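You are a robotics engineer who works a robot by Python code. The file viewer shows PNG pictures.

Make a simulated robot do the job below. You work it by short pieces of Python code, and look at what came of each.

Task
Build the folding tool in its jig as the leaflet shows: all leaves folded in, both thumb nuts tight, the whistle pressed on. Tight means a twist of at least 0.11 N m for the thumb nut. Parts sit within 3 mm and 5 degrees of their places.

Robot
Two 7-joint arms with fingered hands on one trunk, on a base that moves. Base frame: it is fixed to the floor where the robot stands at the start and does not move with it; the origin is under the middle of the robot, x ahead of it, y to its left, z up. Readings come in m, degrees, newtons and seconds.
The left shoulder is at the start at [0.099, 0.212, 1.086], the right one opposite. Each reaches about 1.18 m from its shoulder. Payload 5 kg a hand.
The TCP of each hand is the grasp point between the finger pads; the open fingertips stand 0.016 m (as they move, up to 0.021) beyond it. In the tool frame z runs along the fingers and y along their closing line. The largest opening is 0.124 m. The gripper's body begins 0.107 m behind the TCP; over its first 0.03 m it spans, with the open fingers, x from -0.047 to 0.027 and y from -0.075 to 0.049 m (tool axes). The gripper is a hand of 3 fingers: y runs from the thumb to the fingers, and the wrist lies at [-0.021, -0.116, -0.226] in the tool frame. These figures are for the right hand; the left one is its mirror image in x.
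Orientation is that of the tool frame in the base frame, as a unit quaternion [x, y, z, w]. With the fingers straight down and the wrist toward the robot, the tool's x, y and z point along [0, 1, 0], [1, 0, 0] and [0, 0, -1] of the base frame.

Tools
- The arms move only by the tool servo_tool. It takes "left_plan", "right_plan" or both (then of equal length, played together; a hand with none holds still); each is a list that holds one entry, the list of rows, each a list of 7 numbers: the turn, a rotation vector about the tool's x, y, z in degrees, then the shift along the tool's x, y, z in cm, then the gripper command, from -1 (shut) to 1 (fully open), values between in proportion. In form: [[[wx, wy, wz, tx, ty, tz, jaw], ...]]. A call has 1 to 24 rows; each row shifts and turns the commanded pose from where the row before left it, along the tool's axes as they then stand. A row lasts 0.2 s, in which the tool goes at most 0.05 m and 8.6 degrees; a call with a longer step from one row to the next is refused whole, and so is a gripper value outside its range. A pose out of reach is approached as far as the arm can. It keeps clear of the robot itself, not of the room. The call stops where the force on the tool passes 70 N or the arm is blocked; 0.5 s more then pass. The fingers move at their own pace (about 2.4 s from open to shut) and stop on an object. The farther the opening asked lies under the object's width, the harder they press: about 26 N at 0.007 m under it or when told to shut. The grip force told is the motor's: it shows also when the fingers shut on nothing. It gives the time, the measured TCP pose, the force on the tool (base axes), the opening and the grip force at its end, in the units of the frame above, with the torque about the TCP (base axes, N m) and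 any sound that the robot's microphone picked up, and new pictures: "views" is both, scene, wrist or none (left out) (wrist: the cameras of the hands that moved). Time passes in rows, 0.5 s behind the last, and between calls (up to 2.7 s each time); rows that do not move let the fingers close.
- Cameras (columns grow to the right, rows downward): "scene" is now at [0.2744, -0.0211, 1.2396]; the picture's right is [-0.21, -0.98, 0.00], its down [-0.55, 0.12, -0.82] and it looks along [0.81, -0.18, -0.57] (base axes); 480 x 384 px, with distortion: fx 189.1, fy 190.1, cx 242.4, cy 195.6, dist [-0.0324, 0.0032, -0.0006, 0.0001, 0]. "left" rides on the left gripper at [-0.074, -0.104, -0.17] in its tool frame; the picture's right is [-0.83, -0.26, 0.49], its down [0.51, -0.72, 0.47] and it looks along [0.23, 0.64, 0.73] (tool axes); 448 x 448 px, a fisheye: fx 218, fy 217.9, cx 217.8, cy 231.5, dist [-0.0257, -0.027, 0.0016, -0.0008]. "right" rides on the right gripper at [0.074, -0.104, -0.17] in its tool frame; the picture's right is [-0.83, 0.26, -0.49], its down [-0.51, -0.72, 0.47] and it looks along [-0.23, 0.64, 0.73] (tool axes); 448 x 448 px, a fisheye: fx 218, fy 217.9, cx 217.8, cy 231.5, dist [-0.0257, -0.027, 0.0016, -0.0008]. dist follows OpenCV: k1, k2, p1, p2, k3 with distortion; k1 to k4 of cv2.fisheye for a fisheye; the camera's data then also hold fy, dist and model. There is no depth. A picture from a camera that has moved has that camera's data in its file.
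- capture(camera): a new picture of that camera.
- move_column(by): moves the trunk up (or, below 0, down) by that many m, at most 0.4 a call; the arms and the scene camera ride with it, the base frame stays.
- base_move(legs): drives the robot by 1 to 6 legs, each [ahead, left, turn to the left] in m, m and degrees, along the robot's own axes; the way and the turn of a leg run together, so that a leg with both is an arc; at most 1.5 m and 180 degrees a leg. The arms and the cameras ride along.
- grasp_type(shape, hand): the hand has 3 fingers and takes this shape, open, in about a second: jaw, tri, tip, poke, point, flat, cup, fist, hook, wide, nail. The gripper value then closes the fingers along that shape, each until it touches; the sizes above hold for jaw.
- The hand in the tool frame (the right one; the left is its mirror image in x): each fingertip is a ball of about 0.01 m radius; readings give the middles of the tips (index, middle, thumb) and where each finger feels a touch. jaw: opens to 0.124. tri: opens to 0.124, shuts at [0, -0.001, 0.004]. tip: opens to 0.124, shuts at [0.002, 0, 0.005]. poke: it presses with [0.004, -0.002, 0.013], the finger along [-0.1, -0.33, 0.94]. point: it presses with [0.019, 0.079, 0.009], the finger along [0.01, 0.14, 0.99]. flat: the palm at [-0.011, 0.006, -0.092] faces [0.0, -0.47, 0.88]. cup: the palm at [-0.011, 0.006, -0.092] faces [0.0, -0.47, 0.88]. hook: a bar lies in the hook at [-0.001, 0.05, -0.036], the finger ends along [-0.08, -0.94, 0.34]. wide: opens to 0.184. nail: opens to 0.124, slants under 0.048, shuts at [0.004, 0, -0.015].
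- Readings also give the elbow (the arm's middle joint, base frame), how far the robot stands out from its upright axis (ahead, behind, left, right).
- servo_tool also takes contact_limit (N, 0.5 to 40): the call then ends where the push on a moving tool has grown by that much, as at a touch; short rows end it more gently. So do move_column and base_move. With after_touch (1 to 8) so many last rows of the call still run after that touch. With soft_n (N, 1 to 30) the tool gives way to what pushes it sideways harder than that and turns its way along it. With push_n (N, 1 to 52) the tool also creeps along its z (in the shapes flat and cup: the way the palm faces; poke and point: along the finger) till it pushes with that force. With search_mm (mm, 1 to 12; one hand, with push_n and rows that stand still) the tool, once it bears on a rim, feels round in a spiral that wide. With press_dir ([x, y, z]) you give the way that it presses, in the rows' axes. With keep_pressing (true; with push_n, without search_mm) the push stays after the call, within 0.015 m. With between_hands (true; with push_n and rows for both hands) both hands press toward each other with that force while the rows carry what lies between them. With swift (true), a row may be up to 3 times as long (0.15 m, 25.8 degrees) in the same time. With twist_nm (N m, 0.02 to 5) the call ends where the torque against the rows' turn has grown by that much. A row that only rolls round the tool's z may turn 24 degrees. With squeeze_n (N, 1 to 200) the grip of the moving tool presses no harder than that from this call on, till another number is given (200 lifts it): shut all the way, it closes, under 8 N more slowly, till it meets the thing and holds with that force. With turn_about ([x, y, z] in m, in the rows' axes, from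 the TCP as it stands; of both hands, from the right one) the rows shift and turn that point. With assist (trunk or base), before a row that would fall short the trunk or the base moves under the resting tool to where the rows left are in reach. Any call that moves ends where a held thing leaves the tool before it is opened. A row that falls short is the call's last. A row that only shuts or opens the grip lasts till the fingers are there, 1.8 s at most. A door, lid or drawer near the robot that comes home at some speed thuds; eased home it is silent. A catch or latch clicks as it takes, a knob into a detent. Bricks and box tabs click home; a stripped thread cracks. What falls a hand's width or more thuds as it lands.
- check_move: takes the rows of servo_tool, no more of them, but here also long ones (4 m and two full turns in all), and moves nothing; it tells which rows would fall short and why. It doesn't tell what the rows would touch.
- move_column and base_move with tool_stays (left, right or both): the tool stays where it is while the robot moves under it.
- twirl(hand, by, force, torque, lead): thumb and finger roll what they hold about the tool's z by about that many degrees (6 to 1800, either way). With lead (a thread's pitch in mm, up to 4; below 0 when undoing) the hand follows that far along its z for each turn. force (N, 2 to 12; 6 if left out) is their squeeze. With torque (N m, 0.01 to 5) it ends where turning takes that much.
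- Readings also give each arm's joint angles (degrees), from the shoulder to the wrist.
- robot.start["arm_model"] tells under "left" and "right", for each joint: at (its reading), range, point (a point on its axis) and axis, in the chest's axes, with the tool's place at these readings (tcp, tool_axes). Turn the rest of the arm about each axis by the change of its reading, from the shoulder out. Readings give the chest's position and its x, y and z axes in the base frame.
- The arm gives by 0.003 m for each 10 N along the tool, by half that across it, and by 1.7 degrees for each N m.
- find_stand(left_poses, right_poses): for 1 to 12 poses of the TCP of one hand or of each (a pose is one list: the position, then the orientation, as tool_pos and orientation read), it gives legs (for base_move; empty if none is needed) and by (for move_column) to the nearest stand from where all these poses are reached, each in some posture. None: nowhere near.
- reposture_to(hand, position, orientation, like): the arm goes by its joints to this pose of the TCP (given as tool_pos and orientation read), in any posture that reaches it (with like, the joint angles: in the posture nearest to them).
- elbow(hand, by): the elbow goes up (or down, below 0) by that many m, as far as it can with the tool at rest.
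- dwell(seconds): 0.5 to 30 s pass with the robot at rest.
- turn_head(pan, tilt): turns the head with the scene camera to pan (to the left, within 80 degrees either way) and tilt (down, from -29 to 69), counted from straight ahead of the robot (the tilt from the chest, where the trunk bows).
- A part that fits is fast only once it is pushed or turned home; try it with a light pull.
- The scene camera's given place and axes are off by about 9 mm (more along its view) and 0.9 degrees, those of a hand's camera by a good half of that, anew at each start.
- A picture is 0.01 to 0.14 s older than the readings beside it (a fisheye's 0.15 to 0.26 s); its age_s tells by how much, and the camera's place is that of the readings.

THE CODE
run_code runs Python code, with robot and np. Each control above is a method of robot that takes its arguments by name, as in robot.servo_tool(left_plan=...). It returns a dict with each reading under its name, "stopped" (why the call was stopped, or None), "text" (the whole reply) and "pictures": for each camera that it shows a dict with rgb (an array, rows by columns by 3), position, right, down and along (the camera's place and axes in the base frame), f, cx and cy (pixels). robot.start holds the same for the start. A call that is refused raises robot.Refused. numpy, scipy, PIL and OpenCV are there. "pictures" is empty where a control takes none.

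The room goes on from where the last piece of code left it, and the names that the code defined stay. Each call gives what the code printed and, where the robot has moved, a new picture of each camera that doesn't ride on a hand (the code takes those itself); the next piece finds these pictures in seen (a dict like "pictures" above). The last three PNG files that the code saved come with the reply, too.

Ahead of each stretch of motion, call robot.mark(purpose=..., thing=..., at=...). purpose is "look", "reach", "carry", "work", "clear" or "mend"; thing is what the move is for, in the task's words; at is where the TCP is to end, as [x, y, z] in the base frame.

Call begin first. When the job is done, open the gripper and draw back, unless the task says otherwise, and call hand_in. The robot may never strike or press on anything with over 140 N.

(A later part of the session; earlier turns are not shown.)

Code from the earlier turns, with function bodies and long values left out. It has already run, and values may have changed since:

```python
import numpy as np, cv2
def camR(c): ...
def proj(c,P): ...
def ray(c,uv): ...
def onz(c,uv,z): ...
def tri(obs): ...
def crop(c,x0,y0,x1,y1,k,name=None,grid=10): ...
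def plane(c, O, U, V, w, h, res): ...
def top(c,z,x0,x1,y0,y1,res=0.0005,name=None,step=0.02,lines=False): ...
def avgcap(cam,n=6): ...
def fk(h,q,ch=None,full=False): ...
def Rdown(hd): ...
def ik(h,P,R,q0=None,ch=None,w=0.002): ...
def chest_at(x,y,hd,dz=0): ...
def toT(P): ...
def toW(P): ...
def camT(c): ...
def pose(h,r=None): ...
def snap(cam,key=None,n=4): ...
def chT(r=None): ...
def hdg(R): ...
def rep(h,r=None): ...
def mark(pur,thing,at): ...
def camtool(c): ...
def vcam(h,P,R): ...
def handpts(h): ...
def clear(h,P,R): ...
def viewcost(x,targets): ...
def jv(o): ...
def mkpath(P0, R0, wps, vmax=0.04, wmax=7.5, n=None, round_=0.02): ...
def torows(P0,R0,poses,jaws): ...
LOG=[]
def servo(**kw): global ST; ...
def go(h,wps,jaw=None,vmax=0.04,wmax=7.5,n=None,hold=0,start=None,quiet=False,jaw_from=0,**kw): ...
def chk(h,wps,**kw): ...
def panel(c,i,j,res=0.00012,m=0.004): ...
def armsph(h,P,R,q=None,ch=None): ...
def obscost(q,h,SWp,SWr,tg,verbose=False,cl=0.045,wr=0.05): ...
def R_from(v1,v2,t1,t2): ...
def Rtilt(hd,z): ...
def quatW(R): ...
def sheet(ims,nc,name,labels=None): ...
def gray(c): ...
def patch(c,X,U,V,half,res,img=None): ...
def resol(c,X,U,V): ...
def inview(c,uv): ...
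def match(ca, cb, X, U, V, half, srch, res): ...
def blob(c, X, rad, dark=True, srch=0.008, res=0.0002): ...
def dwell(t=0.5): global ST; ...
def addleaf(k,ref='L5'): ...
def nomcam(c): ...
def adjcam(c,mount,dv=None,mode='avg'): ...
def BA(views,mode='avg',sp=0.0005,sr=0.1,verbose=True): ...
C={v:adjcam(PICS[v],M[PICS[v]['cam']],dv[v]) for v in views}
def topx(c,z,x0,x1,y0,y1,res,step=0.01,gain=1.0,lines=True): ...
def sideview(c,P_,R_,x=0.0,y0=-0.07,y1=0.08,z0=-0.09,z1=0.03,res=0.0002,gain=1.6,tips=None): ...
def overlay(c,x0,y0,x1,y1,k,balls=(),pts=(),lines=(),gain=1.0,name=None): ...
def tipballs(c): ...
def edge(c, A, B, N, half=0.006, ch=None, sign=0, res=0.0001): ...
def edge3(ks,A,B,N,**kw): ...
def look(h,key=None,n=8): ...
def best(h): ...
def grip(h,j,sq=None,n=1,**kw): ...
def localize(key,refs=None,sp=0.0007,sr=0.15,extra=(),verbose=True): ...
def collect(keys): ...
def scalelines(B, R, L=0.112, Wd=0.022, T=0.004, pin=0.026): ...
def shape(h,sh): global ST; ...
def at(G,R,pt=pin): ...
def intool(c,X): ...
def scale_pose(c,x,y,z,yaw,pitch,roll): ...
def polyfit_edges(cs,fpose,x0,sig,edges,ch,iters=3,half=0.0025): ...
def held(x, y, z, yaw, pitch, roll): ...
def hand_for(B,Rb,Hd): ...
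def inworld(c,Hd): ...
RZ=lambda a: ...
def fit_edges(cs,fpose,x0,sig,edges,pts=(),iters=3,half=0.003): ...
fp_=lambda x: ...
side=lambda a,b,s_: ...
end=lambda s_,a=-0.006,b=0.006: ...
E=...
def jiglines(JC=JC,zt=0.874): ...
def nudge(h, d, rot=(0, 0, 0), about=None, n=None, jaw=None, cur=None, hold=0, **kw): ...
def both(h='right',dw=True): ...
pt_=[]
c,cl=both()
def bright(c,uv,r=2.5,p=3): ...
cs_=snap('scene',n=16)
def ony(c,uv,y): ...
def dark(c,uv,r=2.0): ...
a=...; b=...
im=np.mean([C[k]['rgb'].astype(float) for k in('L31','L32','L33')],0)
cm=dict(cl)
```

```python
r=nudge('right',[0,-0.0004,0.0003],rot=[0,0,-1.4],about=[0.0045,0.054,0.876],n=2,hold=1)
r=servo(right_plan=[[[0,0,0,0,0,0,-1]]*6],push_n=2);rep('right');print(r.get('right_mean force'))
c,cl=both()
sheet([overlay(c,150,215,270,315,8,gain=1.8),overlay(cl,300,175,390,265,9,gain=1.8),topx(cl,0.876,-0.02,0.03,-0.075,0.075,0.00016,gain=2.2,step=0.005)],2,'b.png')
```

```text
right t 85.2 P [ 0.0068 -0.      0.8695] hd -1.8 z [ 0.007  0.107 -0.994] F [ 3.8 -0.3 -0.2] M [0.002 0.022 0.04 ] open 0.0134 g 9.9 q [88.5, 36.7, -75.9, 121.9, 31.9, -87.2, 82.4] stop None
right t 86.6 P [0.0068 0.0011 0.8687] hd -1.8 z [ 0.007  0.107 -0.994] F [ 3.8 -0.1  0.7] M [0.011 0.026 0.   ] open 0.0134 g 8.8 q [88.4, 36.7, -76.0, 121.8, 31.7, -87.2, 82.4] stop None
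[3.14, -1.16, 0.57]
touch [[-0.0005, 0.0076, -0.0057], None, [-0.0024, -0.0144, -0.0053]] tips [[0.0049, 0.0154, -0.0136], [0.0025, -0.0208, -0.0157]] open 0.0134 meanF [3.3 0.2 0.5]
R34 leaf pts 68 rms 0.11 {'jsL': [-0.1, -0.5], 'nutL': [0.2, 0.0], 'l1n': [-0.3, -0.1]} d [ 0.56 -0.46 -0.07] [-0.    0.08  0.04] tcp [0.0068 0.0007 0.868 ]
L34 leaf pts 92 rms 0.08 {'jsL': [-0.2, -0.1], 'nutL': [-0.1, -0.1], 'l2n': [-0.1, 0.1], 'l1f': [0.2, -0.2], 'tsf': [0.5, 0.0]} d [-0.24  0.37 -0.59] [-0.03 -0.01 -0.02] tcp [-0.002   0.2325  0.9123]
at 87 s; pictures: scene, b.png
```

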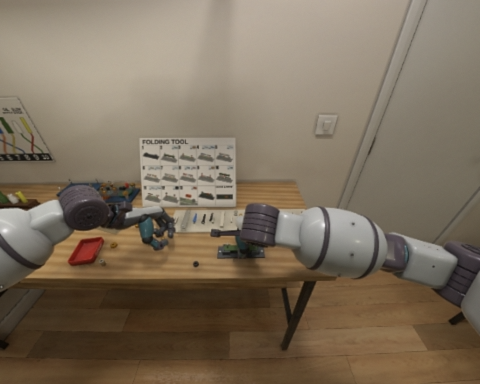

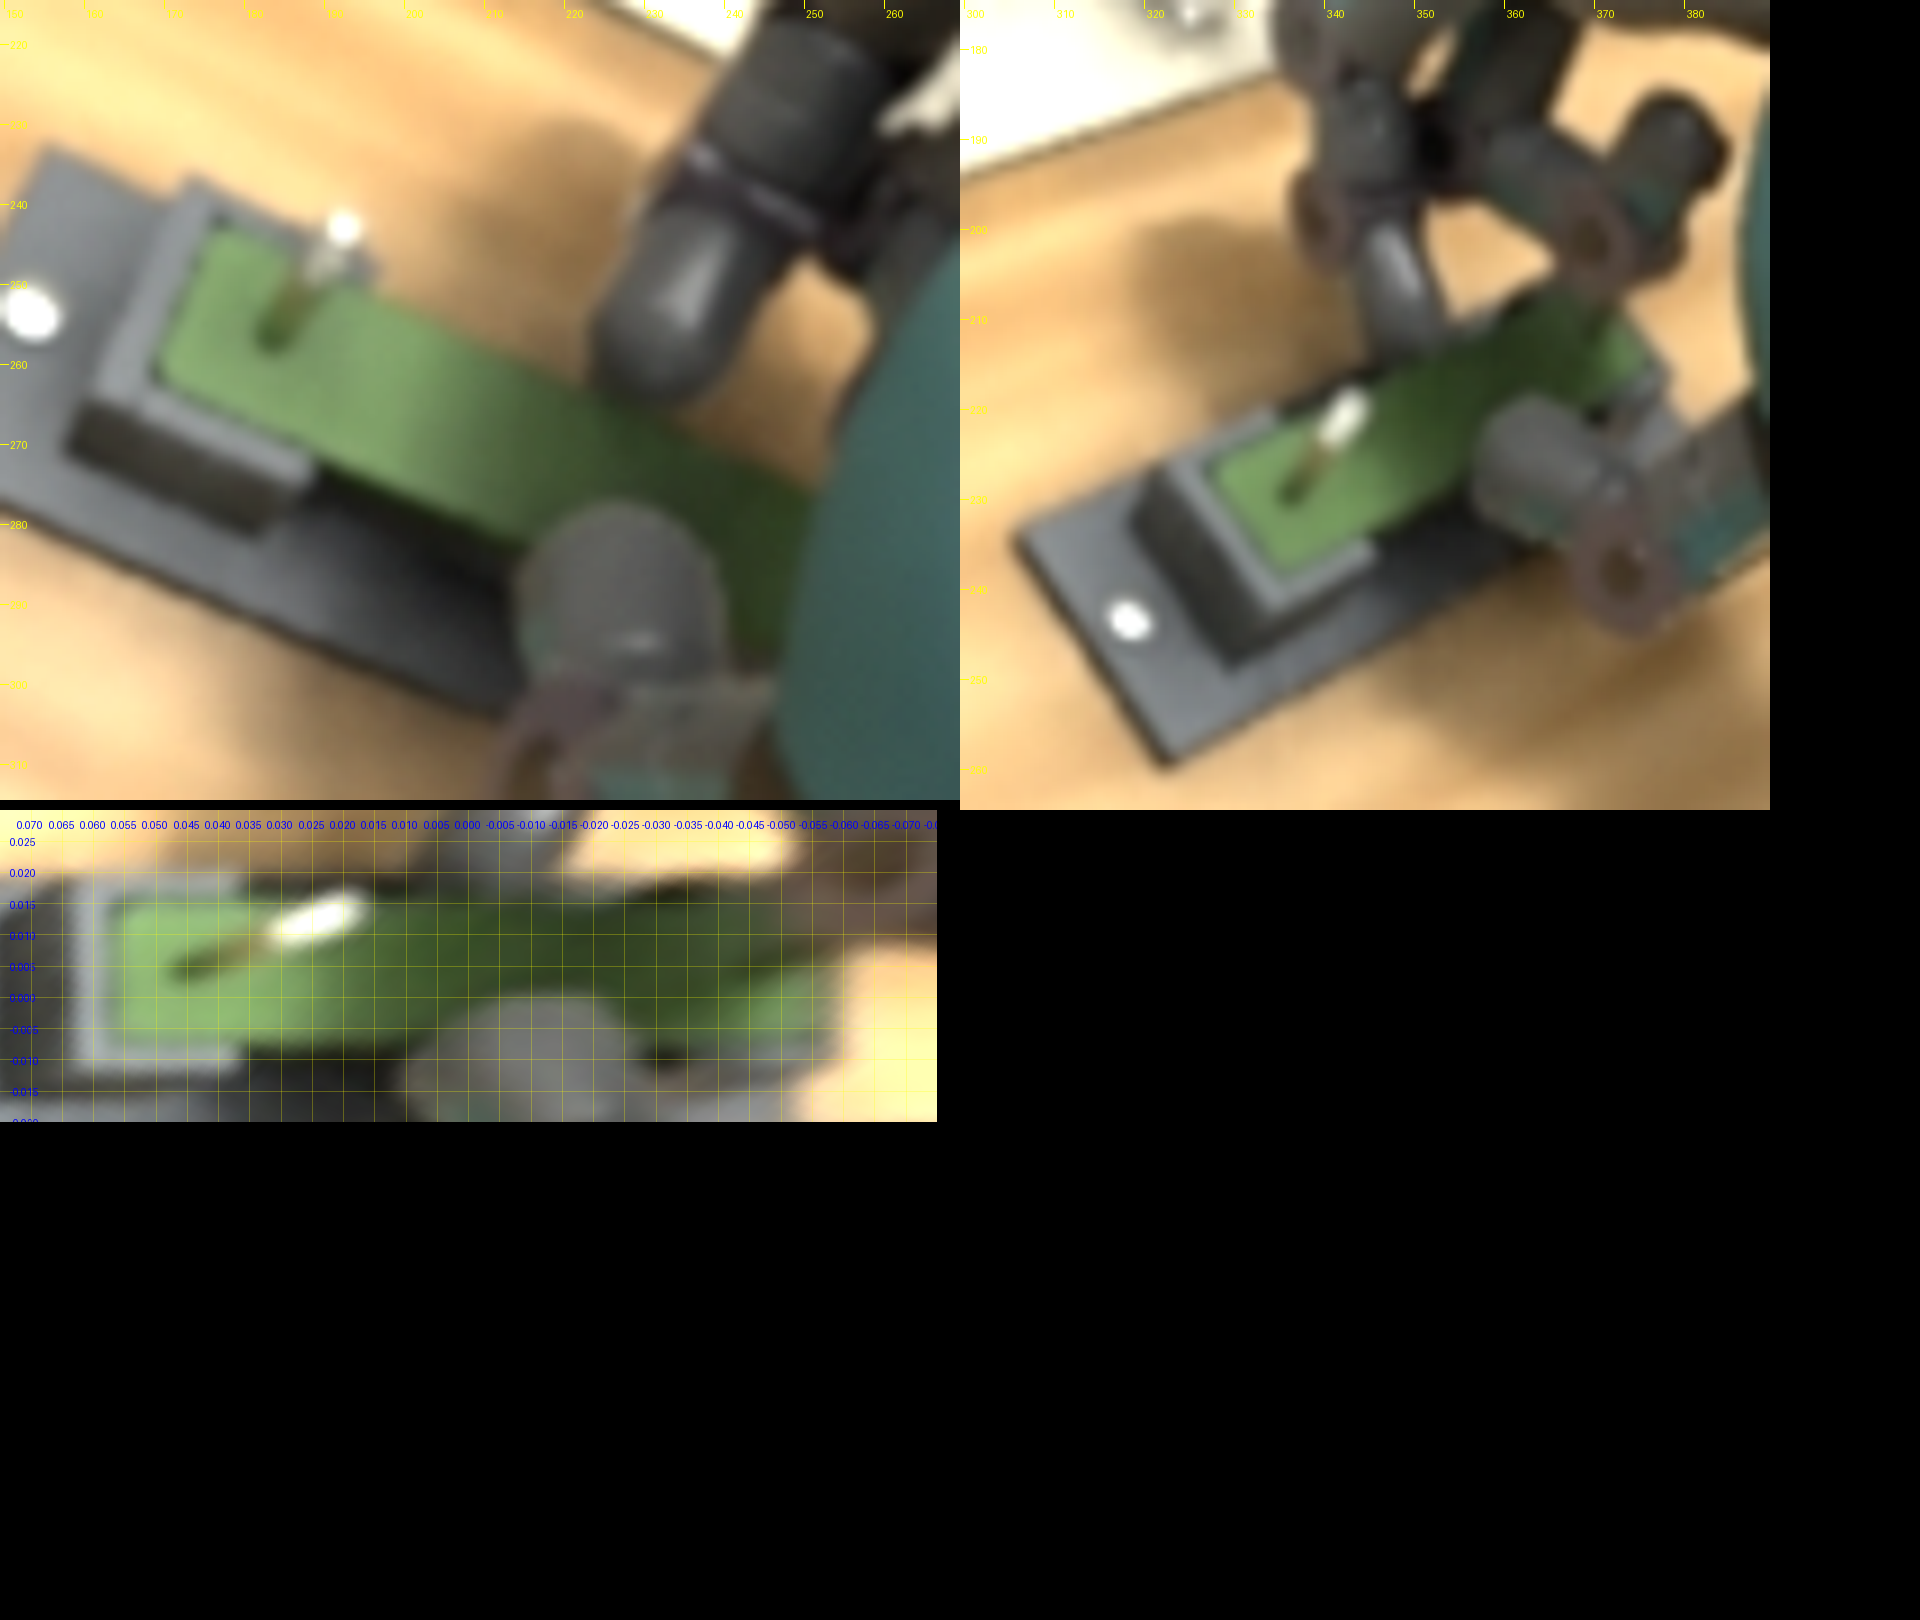

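```python
mark('clear','green scale with the two pins',[0.02,-0.02,0.92])
r=nudge('right',[0.001,0,0],n=2,hold=1,jaw=jv(0.032))
P0,R0_=pose('right')
r=go('right',[(P0+[0,0,0.03],R0_),(np.array([0.06,-0.05,0.918]),Rdown(15))],vmax=0.025,jaw=jv(0.02),jaw_from=3)
c,cl=both()
crop(c,0,0,448,448,2,'a.png',grid=50)
sheet([topx(cc,z,-0.02,0.03,-0.075,0.075,0.00016,gain=2.0,step=0.005) for cc in(c,cl) for z in(0.876,0.902)],2,'b.png')
sheet([topx(C[k],0.856,0.1,0.23,-0.28,-0.1,0.0002,gain=1.4) for k in('R3','R2')],2,'c.png')
```

```text
right t 88.9 P [0.0061 0.0012 0.8674] hd -1.8 z [ 0.006  0.103 -0.995] F [-0.2 -1.2  0.1] M [ 0.008  0.035 -0.02 ] open 0.0311 g 0.0 q [88.3, 36.6, -76.0, 121.6, 31.7, -87.2, 82.4] stop None
right t 90.8 P [ 0.0597 -0.0497  0.9203] hd 15.2 z [-0.003  0.004 -1.   ] F [ 1.3 -0.1  0.2] M [ 0.     0.054 -0.01 ] open 0.0209 g 0.1 q [95.3, 42.0, -74.1, 116.4, 44.9, -76.6, 57.5] stop None
   err mm [-0.3  0.3  2.3] deg [0.21 0.15 0.18] rows 7
touch None tips [[0.0044, 0.02, -0.0154], [0.0021, -0.0206, -0.0171]] open 0.0207 meanF [-0.3 -0.2  0.6]
R35 leaf pts 69 rms 0.11 {'jsL': [-0.1, -0.4], 'jsR': [-0.0, -0.4], 'nutL': [-0.0, 0.0], 'l2n': [0.3, 0.1], 'l1n': [-0.3, 0.1]} d [ 1.21  0.2  -0.35] [0.02 0.12 0.05] tcp [ 0.0613 -0.05    0.9199]
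L35 leaf pts 92 rms 0.08 {'jsL': [-0.2, -0.1], 'nutL': [-0.1, -0.1], 'l2n': [-0.0, 0.0], 'l1f': [-0.0, -0.2], 'tsn': [-0.1, 0.0], 'tsf': [0.5, 0.1]} d [-0.01  0.57 -0.72] [-0.03  0.02 -0.01] tcp [-0.0021  0.2326  0.9124]
at 91 s; pictures: scene, a.png, b.png, c.png
```

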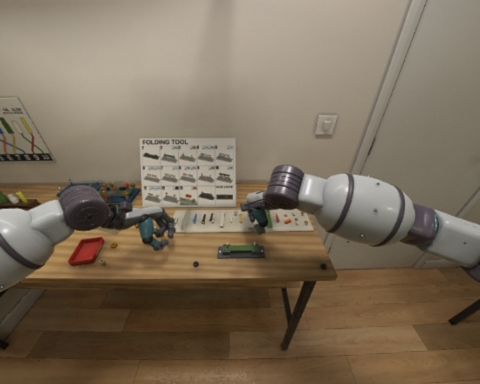

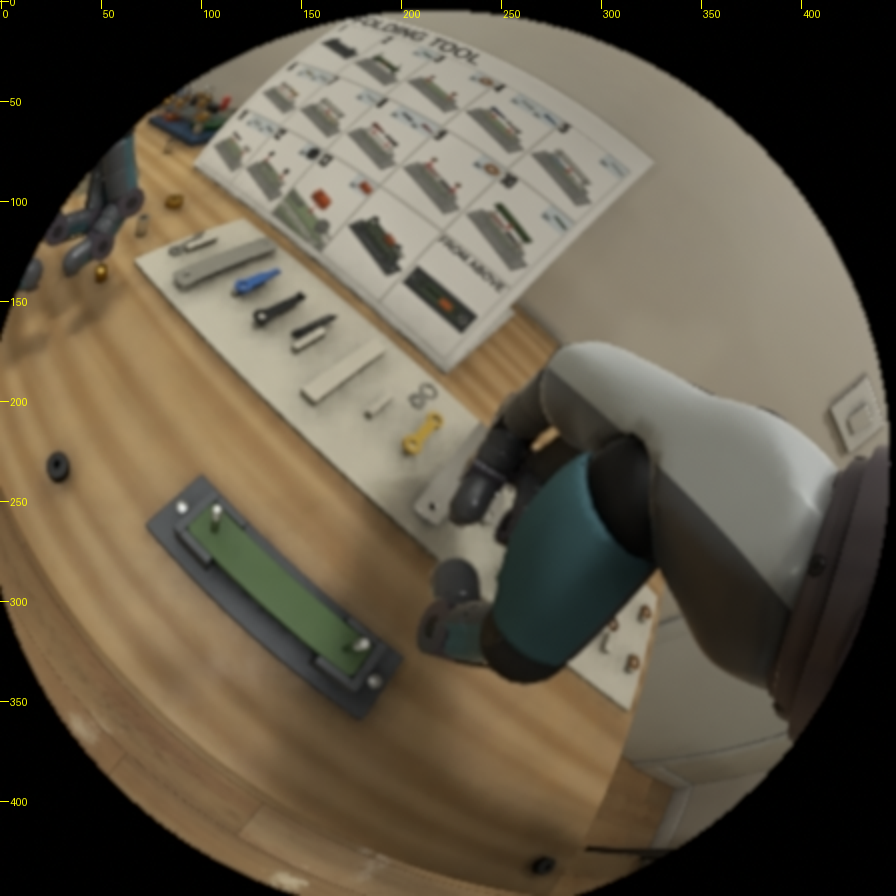

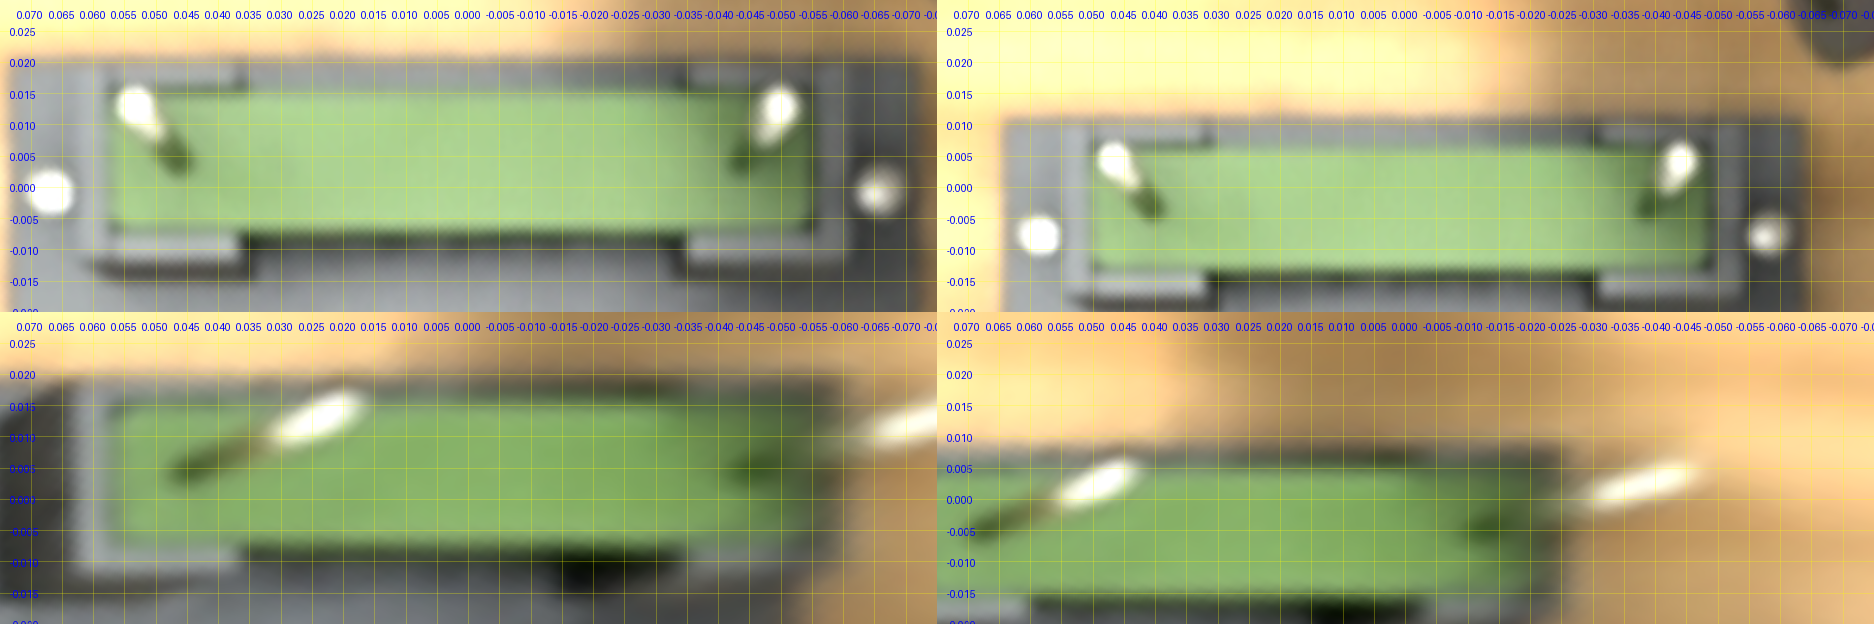

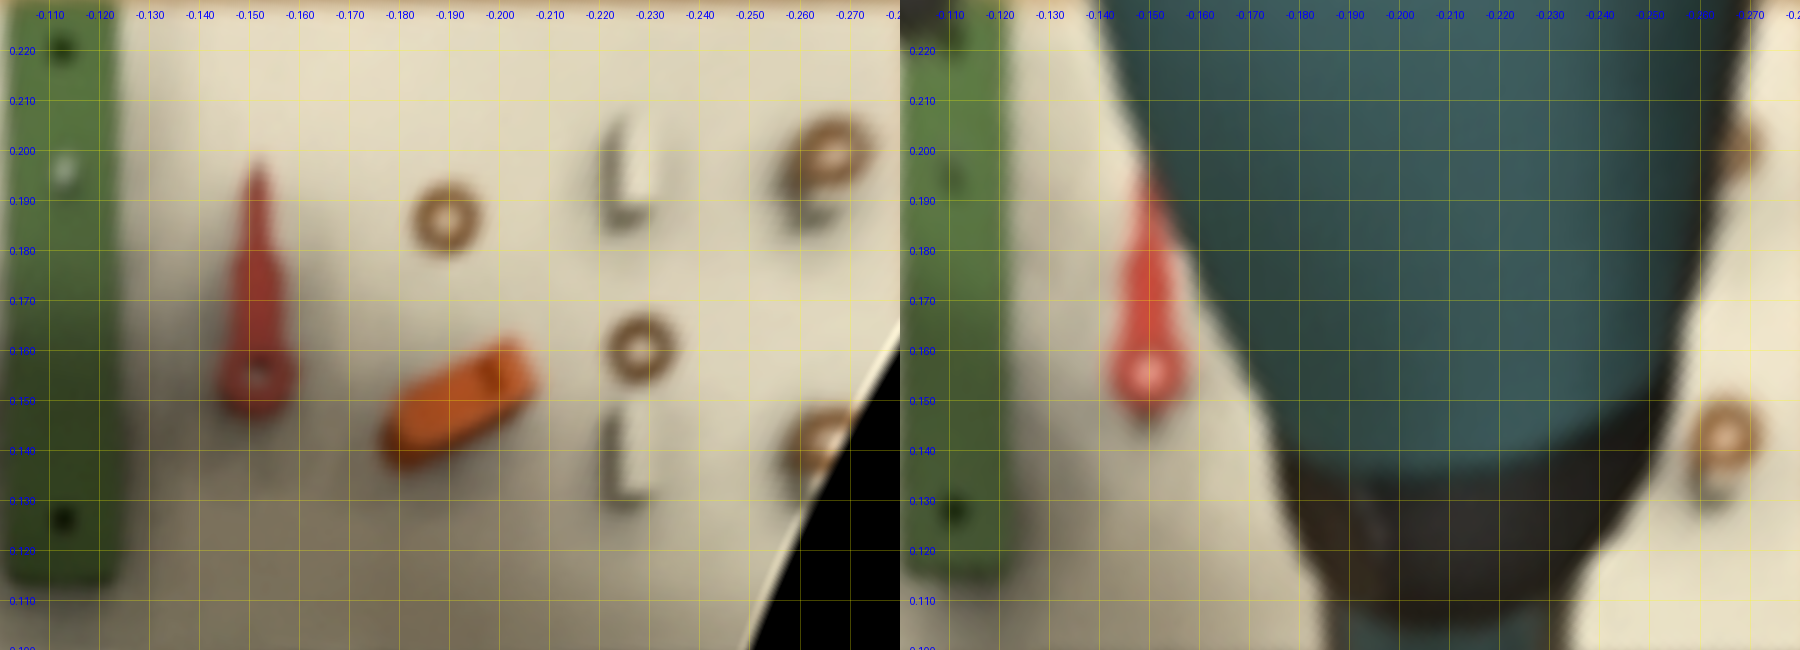

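```python
for nm,a,b in(('L',(108.2,255),(342.8,218.8)),('R',(181.5,322.3),(375.5,200.5))):
    a=bright(c,a);print(nm,a,onz(c,a,0.9015),onz(c,a,0.9025))
NP=np.array([0.0035,-0.001,-0.0047])
W4=np.array([0.135,-0.261,0.8645])
mark('reach','washer',at(W4-[0,0,0.0024],Rdown(90),NP)[0])
r=go('right',[(np.array([0.11,-0.19,0.905]),Rdown(65)),at(W4+[0,0,0.014],Rdown(90),NP)],start=(c['tcp'],c['Rt']),jaw=jv(0.014))
c,cl=both()
crop(c,0,0,448,448,2,'a.png',grid=50)
sheet([overlay(c,170,220,280,330,7,tipballs(c),gain=1.6),topx(c,0.8645,0.1,0.21,-0.29,-0.18,0.00015,gain=1.4,step=0.005)],2,'b.png')
```

```text
L [108.0343 254.1863] [0.0047 0.0468 0.9015] [0.0043 0.0465 0.9025]
R [181.6965 321.5011] [ 0.0044 -0.0441  0.9015] [ 0.0041 -0.0439  0.9025]
right t 94.1 P [ 0.136  -0.2601  0.8704] hd 90.0 z [ 0.001  0.004 -1.   ] F [ 0.4  0.1 -1. ] M [ 0.004 -0.009  0.04 ] open 0.0136 g 0.1 q [94.2, 48.1, -68.5, 77.7, 108.2, -74.2, -68.2] stop None
   err mm [-2.5 -0.1 -3.4] deg [ 0.25 -0.07  0.05] rows 12
touch None tips [[0.0053, 0.0169, -0.0138], [0.0034, -0.0181, -0.016]] open 0.0136 meanF [ 0.  -0.1 -0.2]
R36 leaf pts 0 rms None {'jsR': [-0.2, -0.0], 'tsn': [0.3, 0.2]} d [ 1.39 -1.13 -0.14] [-0.04 -0.04 -0.01] tcp [ 0.1373 -0.2613  0.8701]
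L36 leaf pts 92 rms 0.08 {'jsL': [-0.2, -0.1], 'nutL': [-0.0, -0.2], 'l2n': [0.0, 0.2], 'l1f': [0.1, -0.0], 'tsn': [-0.1, 0.1], 'tsf': [0.5, 0.1]} d [-0.24  0.29 -0.53] [-0.02 -0.03 -0.01] tcp [-0.0022  0.2324  0.9125]
at 95 s; pictures: scene, a.png, b.png
```

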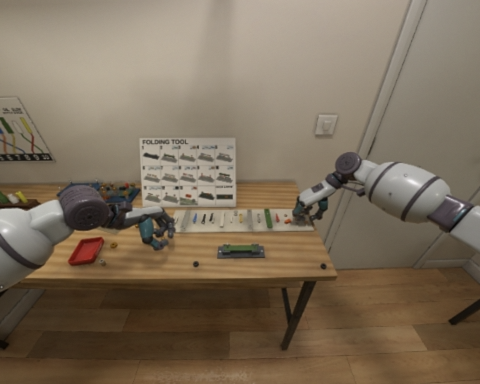

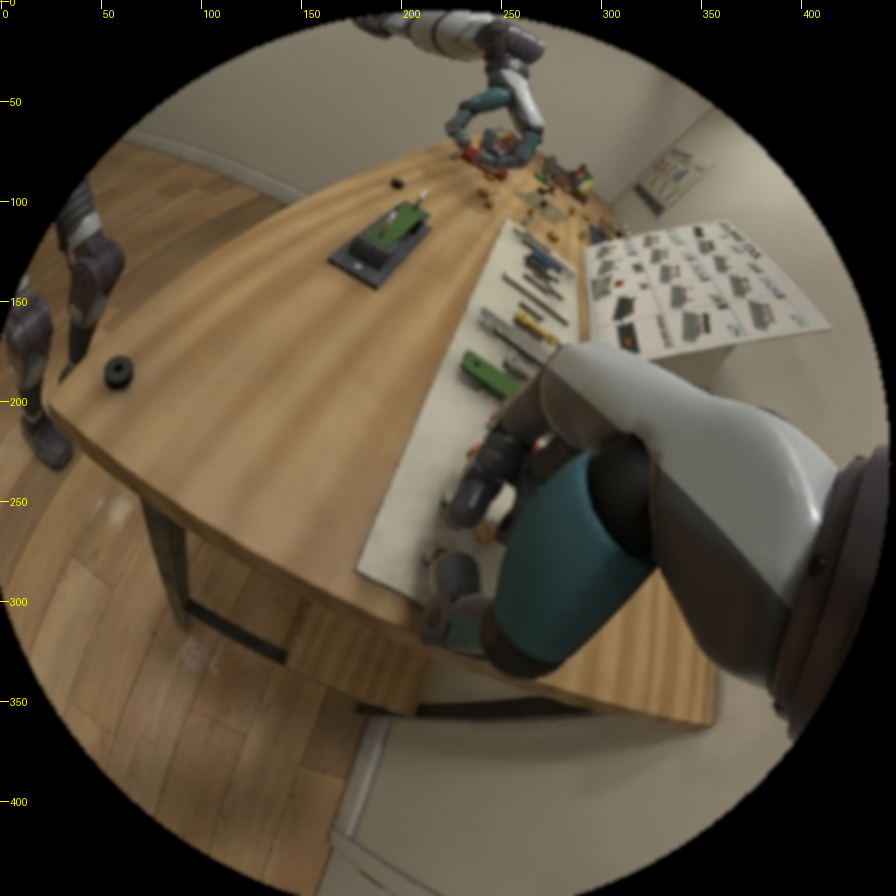

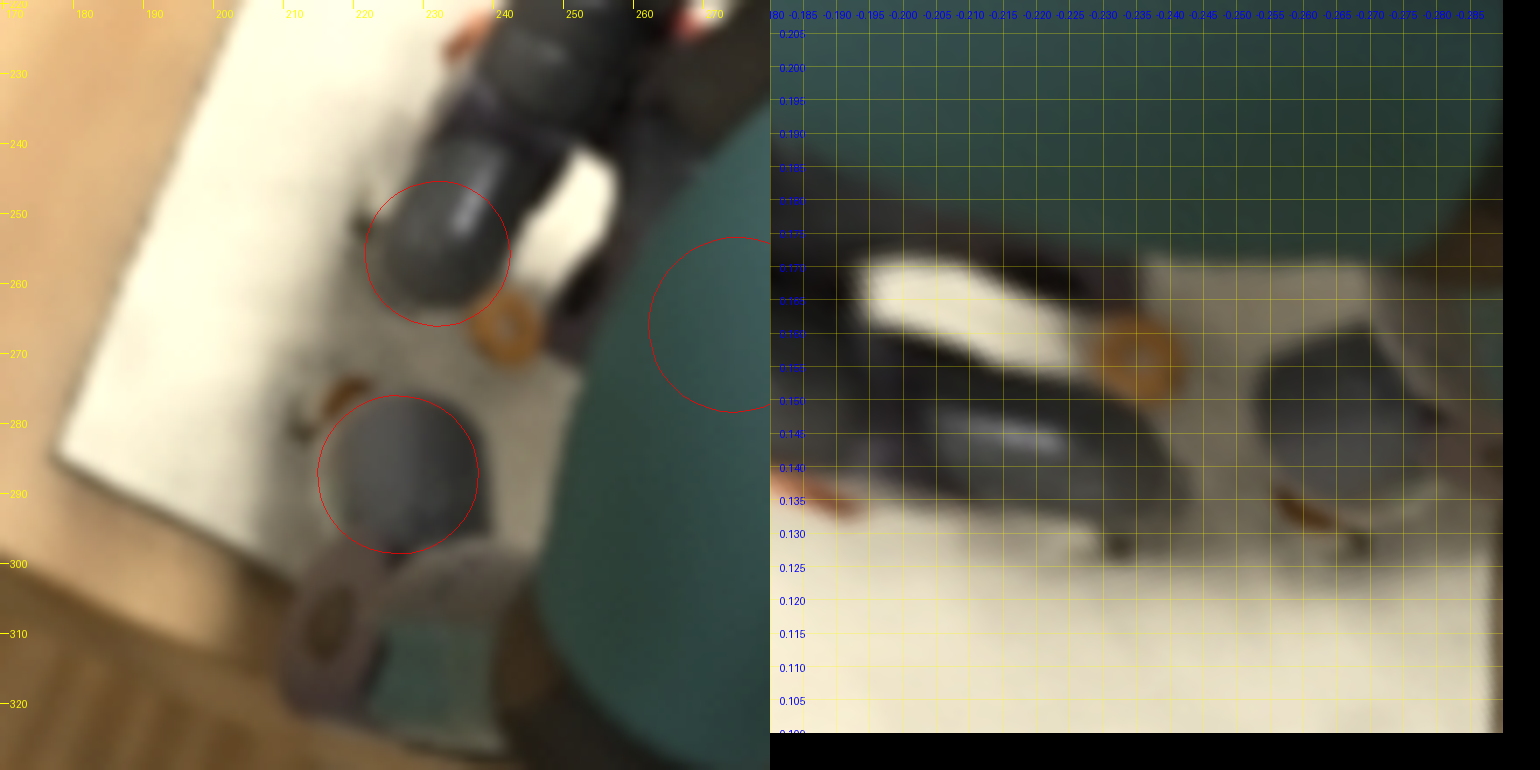

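```python
def chan(c,w): return c['rgb'].astype(np.float32)@np.array(w,np.float32)
def ring(c,X,ro=0.0067,ri=0.0025,srch=0.005,res=0.0002,w=(1,0,-1),sign=1):
    B,uv=patch(c,X,[0,-1,0],[-1,0,0],srch+1.35*ro,res,img=chan(c,w))
    n=int(round(1.35*ro/res));u=np.arange(-n,n+1)*res;rr=np.hypot(u[None],u[:,None])
    T=cv2.GaussianBlur(((rr<ro)&(rr>ri)).astype(np.float32),(0,0),np.mean(resol(c,X,[1,0,0],[0,1,0]))*0.0008/res)*sign
    M_=cv2.matchTemplate(B,T,cv2.TM_CCOEFF_NORMED,mask=(rr<=n*res).astype(np.float32));j,i=np.unravel_index(np.nanargmax(M_),M_.shape)
    c0=(M_.shape[0]-1)/2;Y=np.array(X)+np.array([-(j-c0),-(i-c0),0])*res
    return Y,round(float(M_[j,i]),2)
WS={'W1':[0.1855,-0.1895,0.8563],'W2':[0.160,-0.2285,0.8563],'W3':[0.192,-0.261,0.8643],'W4':[0.136,-0.261,0.8643]}
for nm,X in WS.items():
    for k in('R0','R1','R2','R3','R35','R36','L1','L35'):
        if inview(C[k],proj(C[k],np.array([X]))):
            Y,q=ring(C[k],np.array(X))
            if q>0.6: print(nm,k,Y,q)
def circ(X,r,n=40,R=np.eye(3)): t=np.linspace(0,2*np.pi,n);return np.array(X)+r*np.c_[np.cos(t),np.sin(t),0*t]@R.T
sheet([overlay(c,200,255,255,300,16,lines=[circ([0.1365,-0.262,0.8643],0.0067)],gain=2),overlay(C['R35'],290,290,335,345,14,lines=[circ([0.1365,-0.262,0.8643],0.0067),circ([0.192,-0.261,0.8643],0.0067)],gain=1.5)],2,'b.png')
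```

```text
W1 R0 [ 0.1867 -0.1897  0.8563] 0.9
W1 R1 [ 0.1865 -0.1897  0.8563] 0.92
W1 R3 [ 0.1863 -0.1893  0.8563] 0.93
W1 L1 [ 0.1865 -0.1893  0.8563] 0.94
W2 R0 [ 0.1602 -0.2285  0.8563] 0.9
W2 R1 [ 0.1602 -0.2281  0.8563] 0.91
W2 R3 [ 0.1602 -0.2279  0.8563] 0.93
W2 R35 [ 0.1574 -0.2307  0.8563] 0.65
W2 R36 [ 0.1608 -0.2293  0.8563] 0.91
W2 L1 [ 0.1584 -0.2311  0.8563] 0.76
W3 R0 [ 0.1928 -0.2616  0.8643] 0.91
W3 R1 [ 0.1928 -0.2612  0.8643] 0.92
W3 R3 [ 0.1924 -0.2604  0.8643] 0.9
W3 R35 [ 0.1916 -0.2606  0.8643] 0.75
W4 R0 [ 0.1372 -0.2618  0.8643] 0.9
W4 R1 [ 0.1374 -0.2614  0.8643] 0.9
W4 R2 [ 0.1364 -0.2614  0.8643] 0.92
W4 R35 [ 0.136  -0.261   0.8643] 0.81
W4 L35 [ 0.1368 -0.2602  0.8643] 0.82
at 95 s; pictures: b.png
```

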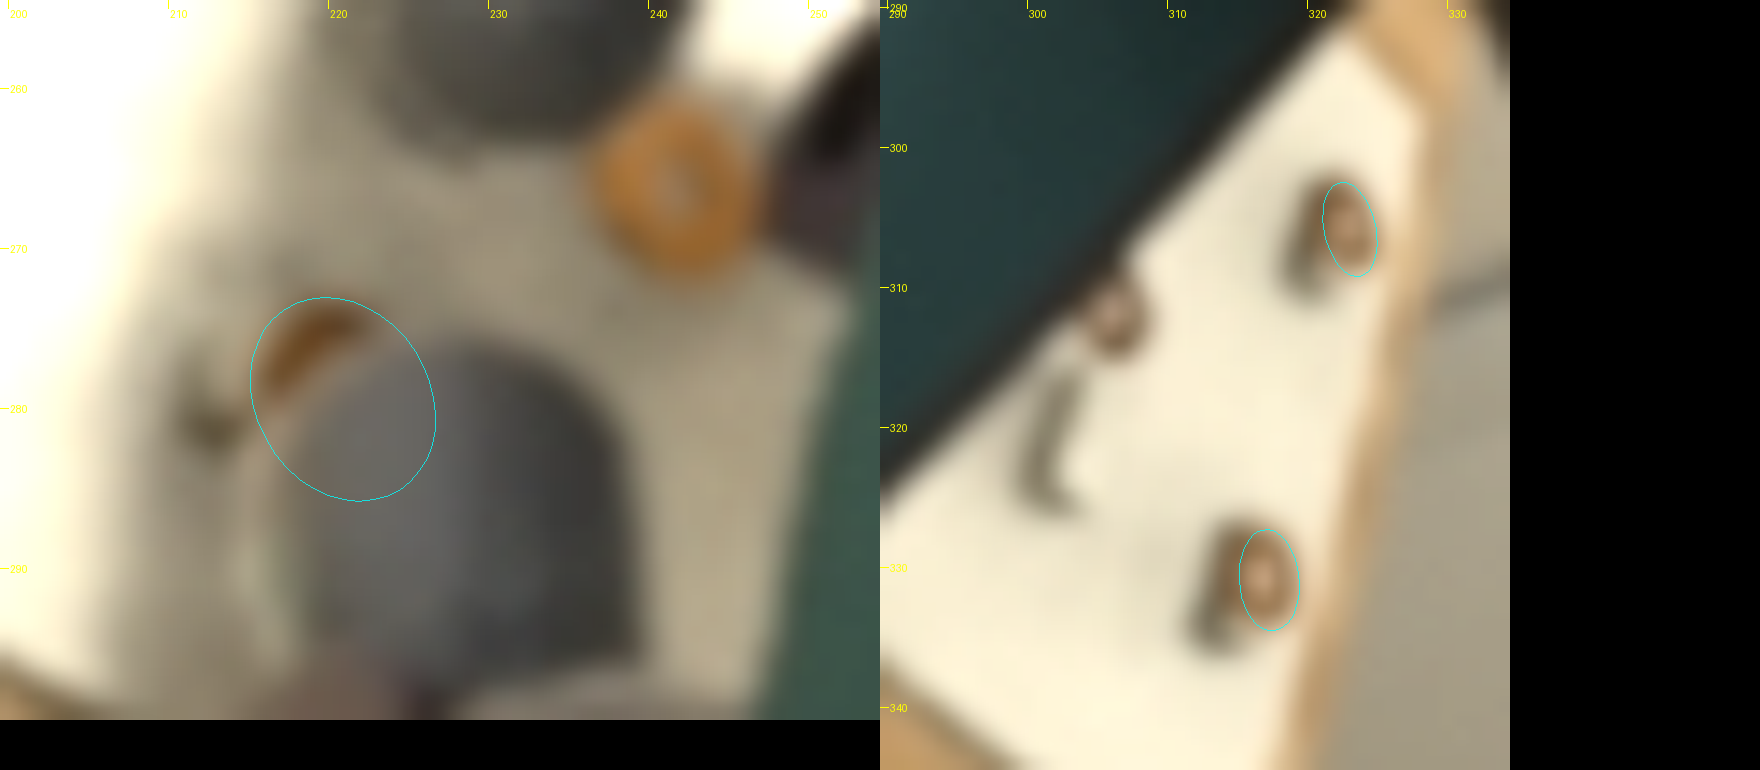

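```python
for nm,X in(('W1',[0.1864,-0.1895,0.8563]),('W2',[0.1602,-0.2282,0.8563]),('W3',[0.1924,-0.2609,0.8643]),('W4',[0.1367,-0.2614,0.8643])): WS[nm]=np.array(X)
r=nudge('right',[0.0035,-0.0002,-0.0127],n=5,contact_limit=3)
c,cl=both();print(best('right'))
print(ring(c,WS['W2']))
sheet([overlay(c,200,250,260,305,14,lines=[circ(WS['W4'],0.0067)],gain=2),topx(c,0.8643,0.115,0.175,-0.29,-0.22,0.0001,gain=1.8,step=0.005)],2,'b.png')
```

```text
right t 95.8 P [ 0.1411 -0.2608  0.8592] hd 89.9 z [-0.     0.002 -1.   ] F [ 0.2 -0.5 -0.8] M [ 0.004 -0.009  0.01 ] open 0.0136 g 0.2 q [94.7, 47.6, -70.0, 76.5, 108.7, -73.3, -69.2] stop None
touch None tips [[0.0053, 0.0169, -0.0138], [0.0034, -0.0181, -0.016]] open 0.0136 meanF [-0.  -0.1  0.1]
R37 leaf pts 0 rms None {'jsR': [-0.1, 0.0], 'tsn': [0.0, 0.0]} d [-0.03 -0.42 -0.44] [-0.07 -0.05  0.06] tcp [ 0.1414 -0.262   0.8585]
L37 leaf pts 92 rms 0.08 {'jsL': [-0.2, -0.1], 'nutL': [-0.0, -0.2], 'l2n': [0.0, 0.2], 'l1f': [0.1, -0.0], 'tsn': [-0.1, 0.1], 'tsf': [0.5, 0.1]} d [-0.26  0.36 -0.51] [-0.02 -0.03 -0.  ] tcp [-0.0022  0.2325  0.9125]
(array([ 0.1414, -0.2616,  0.8589]), array([[-1.    ,  0.0019,  0.0017],
       [ 0.0019,  1.    ,  0.0002],
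       [-0.0017,  0.0002, -1.    ]]))
(array([ 0.1606, -0.2294,  0.8563]), 0.72)
at 96 s; pictures: scene, b.png
```

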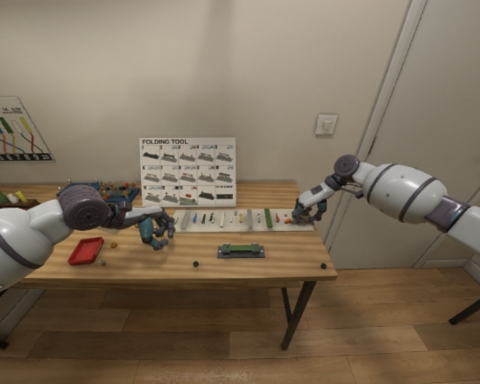

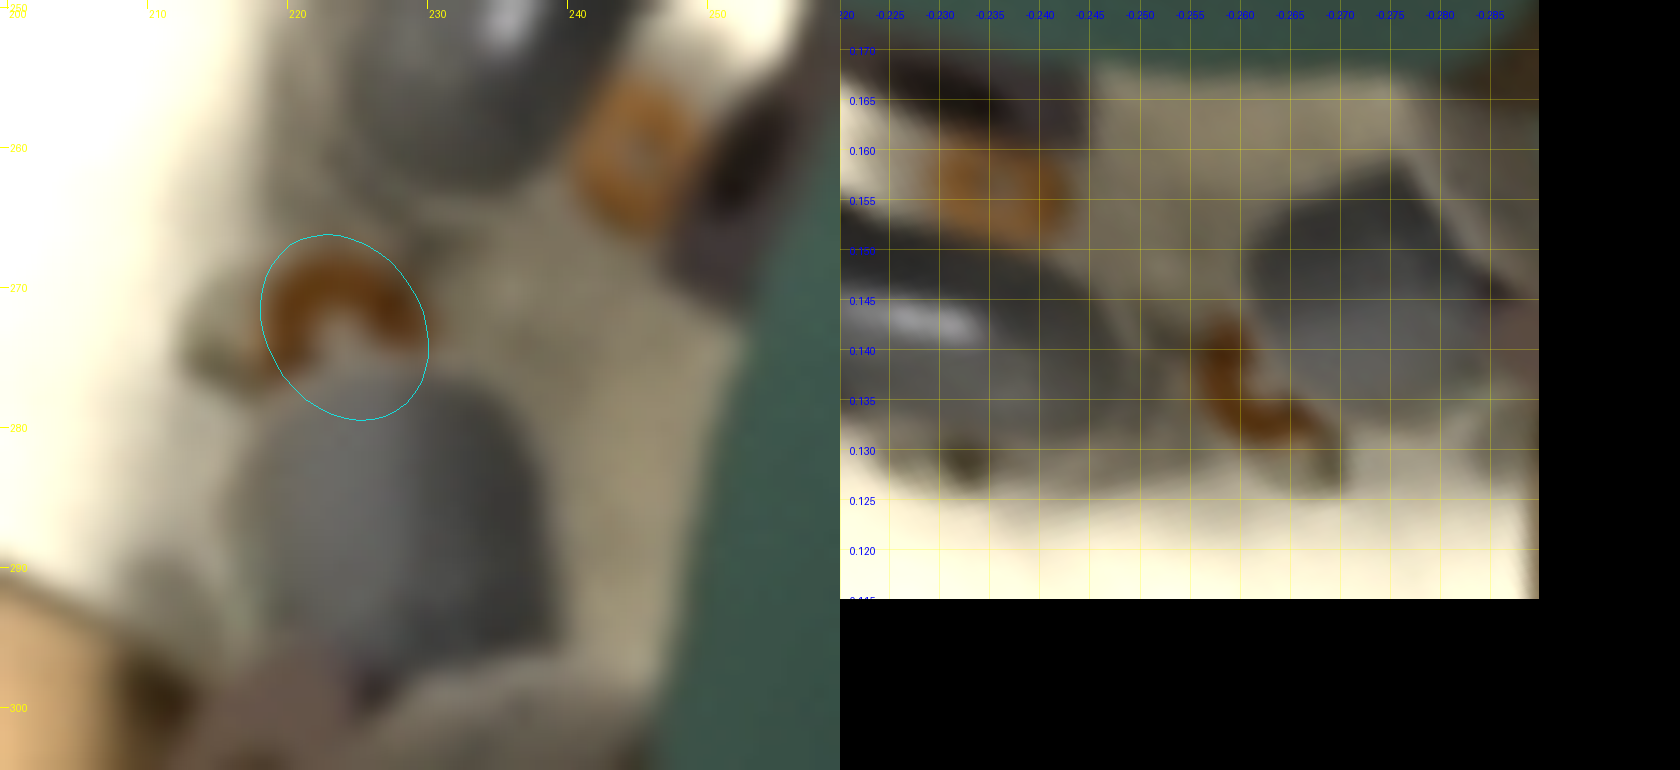

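```python
r=nudge('right',[0,0,-0.0016],n=1,hold=1)
r=grip('right',-1,4)
c,cl=both();im1=overlay(c,200,250,260,305,14,gain=2)
sheet([im1,topx(c,0.8643,0.115,0.175,-0.29,-0.22,0.0001,gain=1.8,step=0.005)],2,'b.png')
```

```text
right t 96.8 P [ 0.1416 -0.2615  0.8563] hd 89.9 z [ 0.  0. -1.] F [-0.4 -0.1  0.7] M [-0.028 -0.011 -0.01 ] open 0.0136 g 0.0 q [94.5, 47.6, -69.9, 76.4, 108.6, -73.3, -69.3] stop None
right t 98.1 P [ 0.1415 -0.2614  0.8565] hd 89.9 z [ 0.  0. -1.] F [ 0.9  0.7 -0.3] M [0.019 0.007 0.02 ] open 0.0024 g 4.3 q [94.5, 47.6, -69.9, 76.4, 108.6, -73.3, -69.3] stop None
   tips [[0.0064, 0.0101, -0.0141], [-0.0121, -0.0033, -0.0641], [0.0026, -0.0138, -0.0161]] ['right_touch: [[0.0037, 0.004, -0.0067], -, [0.0045, -0.0093, -0.0067]]']
touch [[0.0038, 0.0043, -0.0065], None, [0.0051, -0.0092, -0.0066]] tips [[0.0064, 0.0101, -0.0141], [0.0026, -0.0138, -0.0161]] open 0.0024 meanF [0.  0.3 0.4]
R38 leaf pts 0 rms None {'jsR': [-0.1, 0.1], 'l2n': [0.2, 0.1], 'tsn': [-0.0, -0.1]} d [ 0.41 -0.28 -0.36] [-0.07 -0.09 -0.08] tcp [ 0.1413 -0.2624  0.8566]
L38 leaf pts 92 rms 0.08 {'jsL': [-0.2, -0.2], 'nutL': [-0.1, -0.2], 'l2n': [0.0, 0.1], 'l1f': [0.1, -0.0], 'tsn': [-0.1, 0.0], 'tsf': [0.5, 0.1]} d [-0.17  0.32 -0.59] [-0.02 -0.02 -0.01] tcp [-0.0022  0.2324  0.9125]
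at 99 s; pictures: scene, b.png
```

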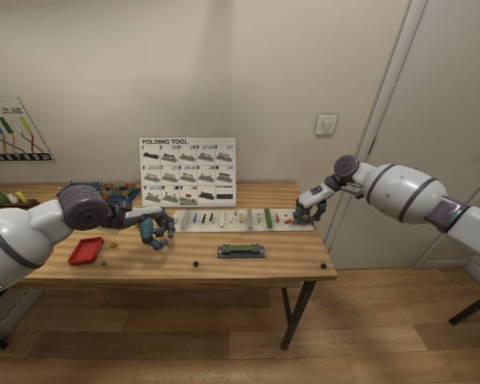

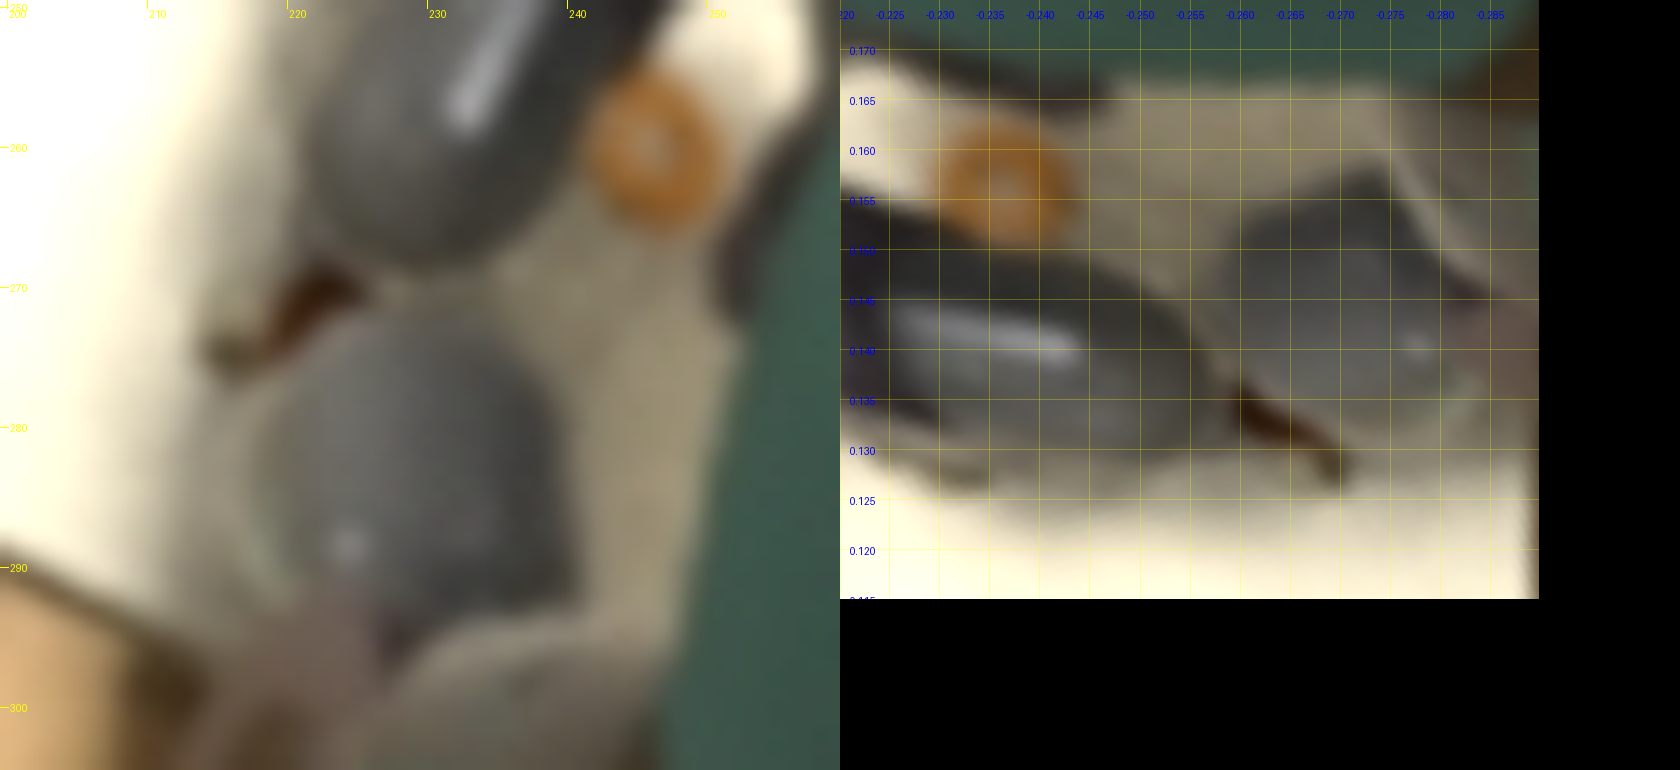

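```python
PINL=np.array([0.0044,0.0466,0.902]);PINR=np.array([0.0042,-0.0439,0.902])
hw=np.array([0.0043,-0.0025,-0.0066])
mark('carry','washer',at(PINL,Rdown(0),hw)[0])
P0,R0_=c['tcp'],c['Rt']
r=go('right',[(P0+[0,0,0.022],R0_),(np.array([0.085,-0.15,0.918]),Rdown(55)),at(PINL+[0.004,-0.02,0.02],Rdown(5),hw),at(PINL+[0,0,0.006],Rdown(0),hw)],start=(P0,R0_),vmax=0.035)
c,cl=both()
Xw=c['tcp']+c['Rt']@hw;print(Xw)
sheet([overlay(c,195,245,255,305,14,lines=[circ(Xw,0.0067),[PINL,PINL-[0,0,0.026]]],gain=2),overlay(cl,320,190,370,240,17,lines=[circ(Xw,0.0067),[PINL,PINL-[0,0,0.026]]],gain=1.8),overlay(c,195,245,255,305,14,gain=2),overlay(cl,320,190,370,240,17,gain=1.8)],2,'b.png')
```

```text
right t 102.1 P [0.0058 0.044  0.9017] hd 0.3 z [-0.003 -0.001 -1.   ] F [ 0.2 -0.3  0.3] M [ 0.009  0.004 -0.02 ] open 0.002 g 3.9 q [94.8, 29.2, -78.9, 119.1, 35.3, -94.9, 81.5] stop None
   err mm [-1.1  1.7  0.3] deg [-0.03  0.16  0.31] rows 15
touch [[0.0049, 0.0042, -0.0063], None, [0.005, -0.0081, -0.0073]] tips [[0.0064, 0.0101, -0.0141], [0.0026, -0.0138, -0.0161]] open 0.002 meanF [ 0.  -0.1 -0.4]
R39 leaf pts 78 rms 0.1 {'jsL': [-0.1, -0.5], 'nutL': [0.0, 0.2], 'l1n': [0.1, -0.1]} d [ 0.92 -0.08  0.16] [0.16 0.03 0.03] tcp [0.0063 0.0431 0.9022]
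L39 leaf pts 92 rms 0.08 {'jsL': [-0.2, -0.1], 'nutL': [-0.1, -0.2], 'l1f': [0.1, -0.1], 'tsf': [0.5, 0.1]} d [-0.26  0.41 -0.46] [-0.03 -0.01 -0.01] tcp [-0.0022  0.2326  0.9126]
[0.0038 0.0474 0.9089]
at 103 s; pictures: scene, b.png
```

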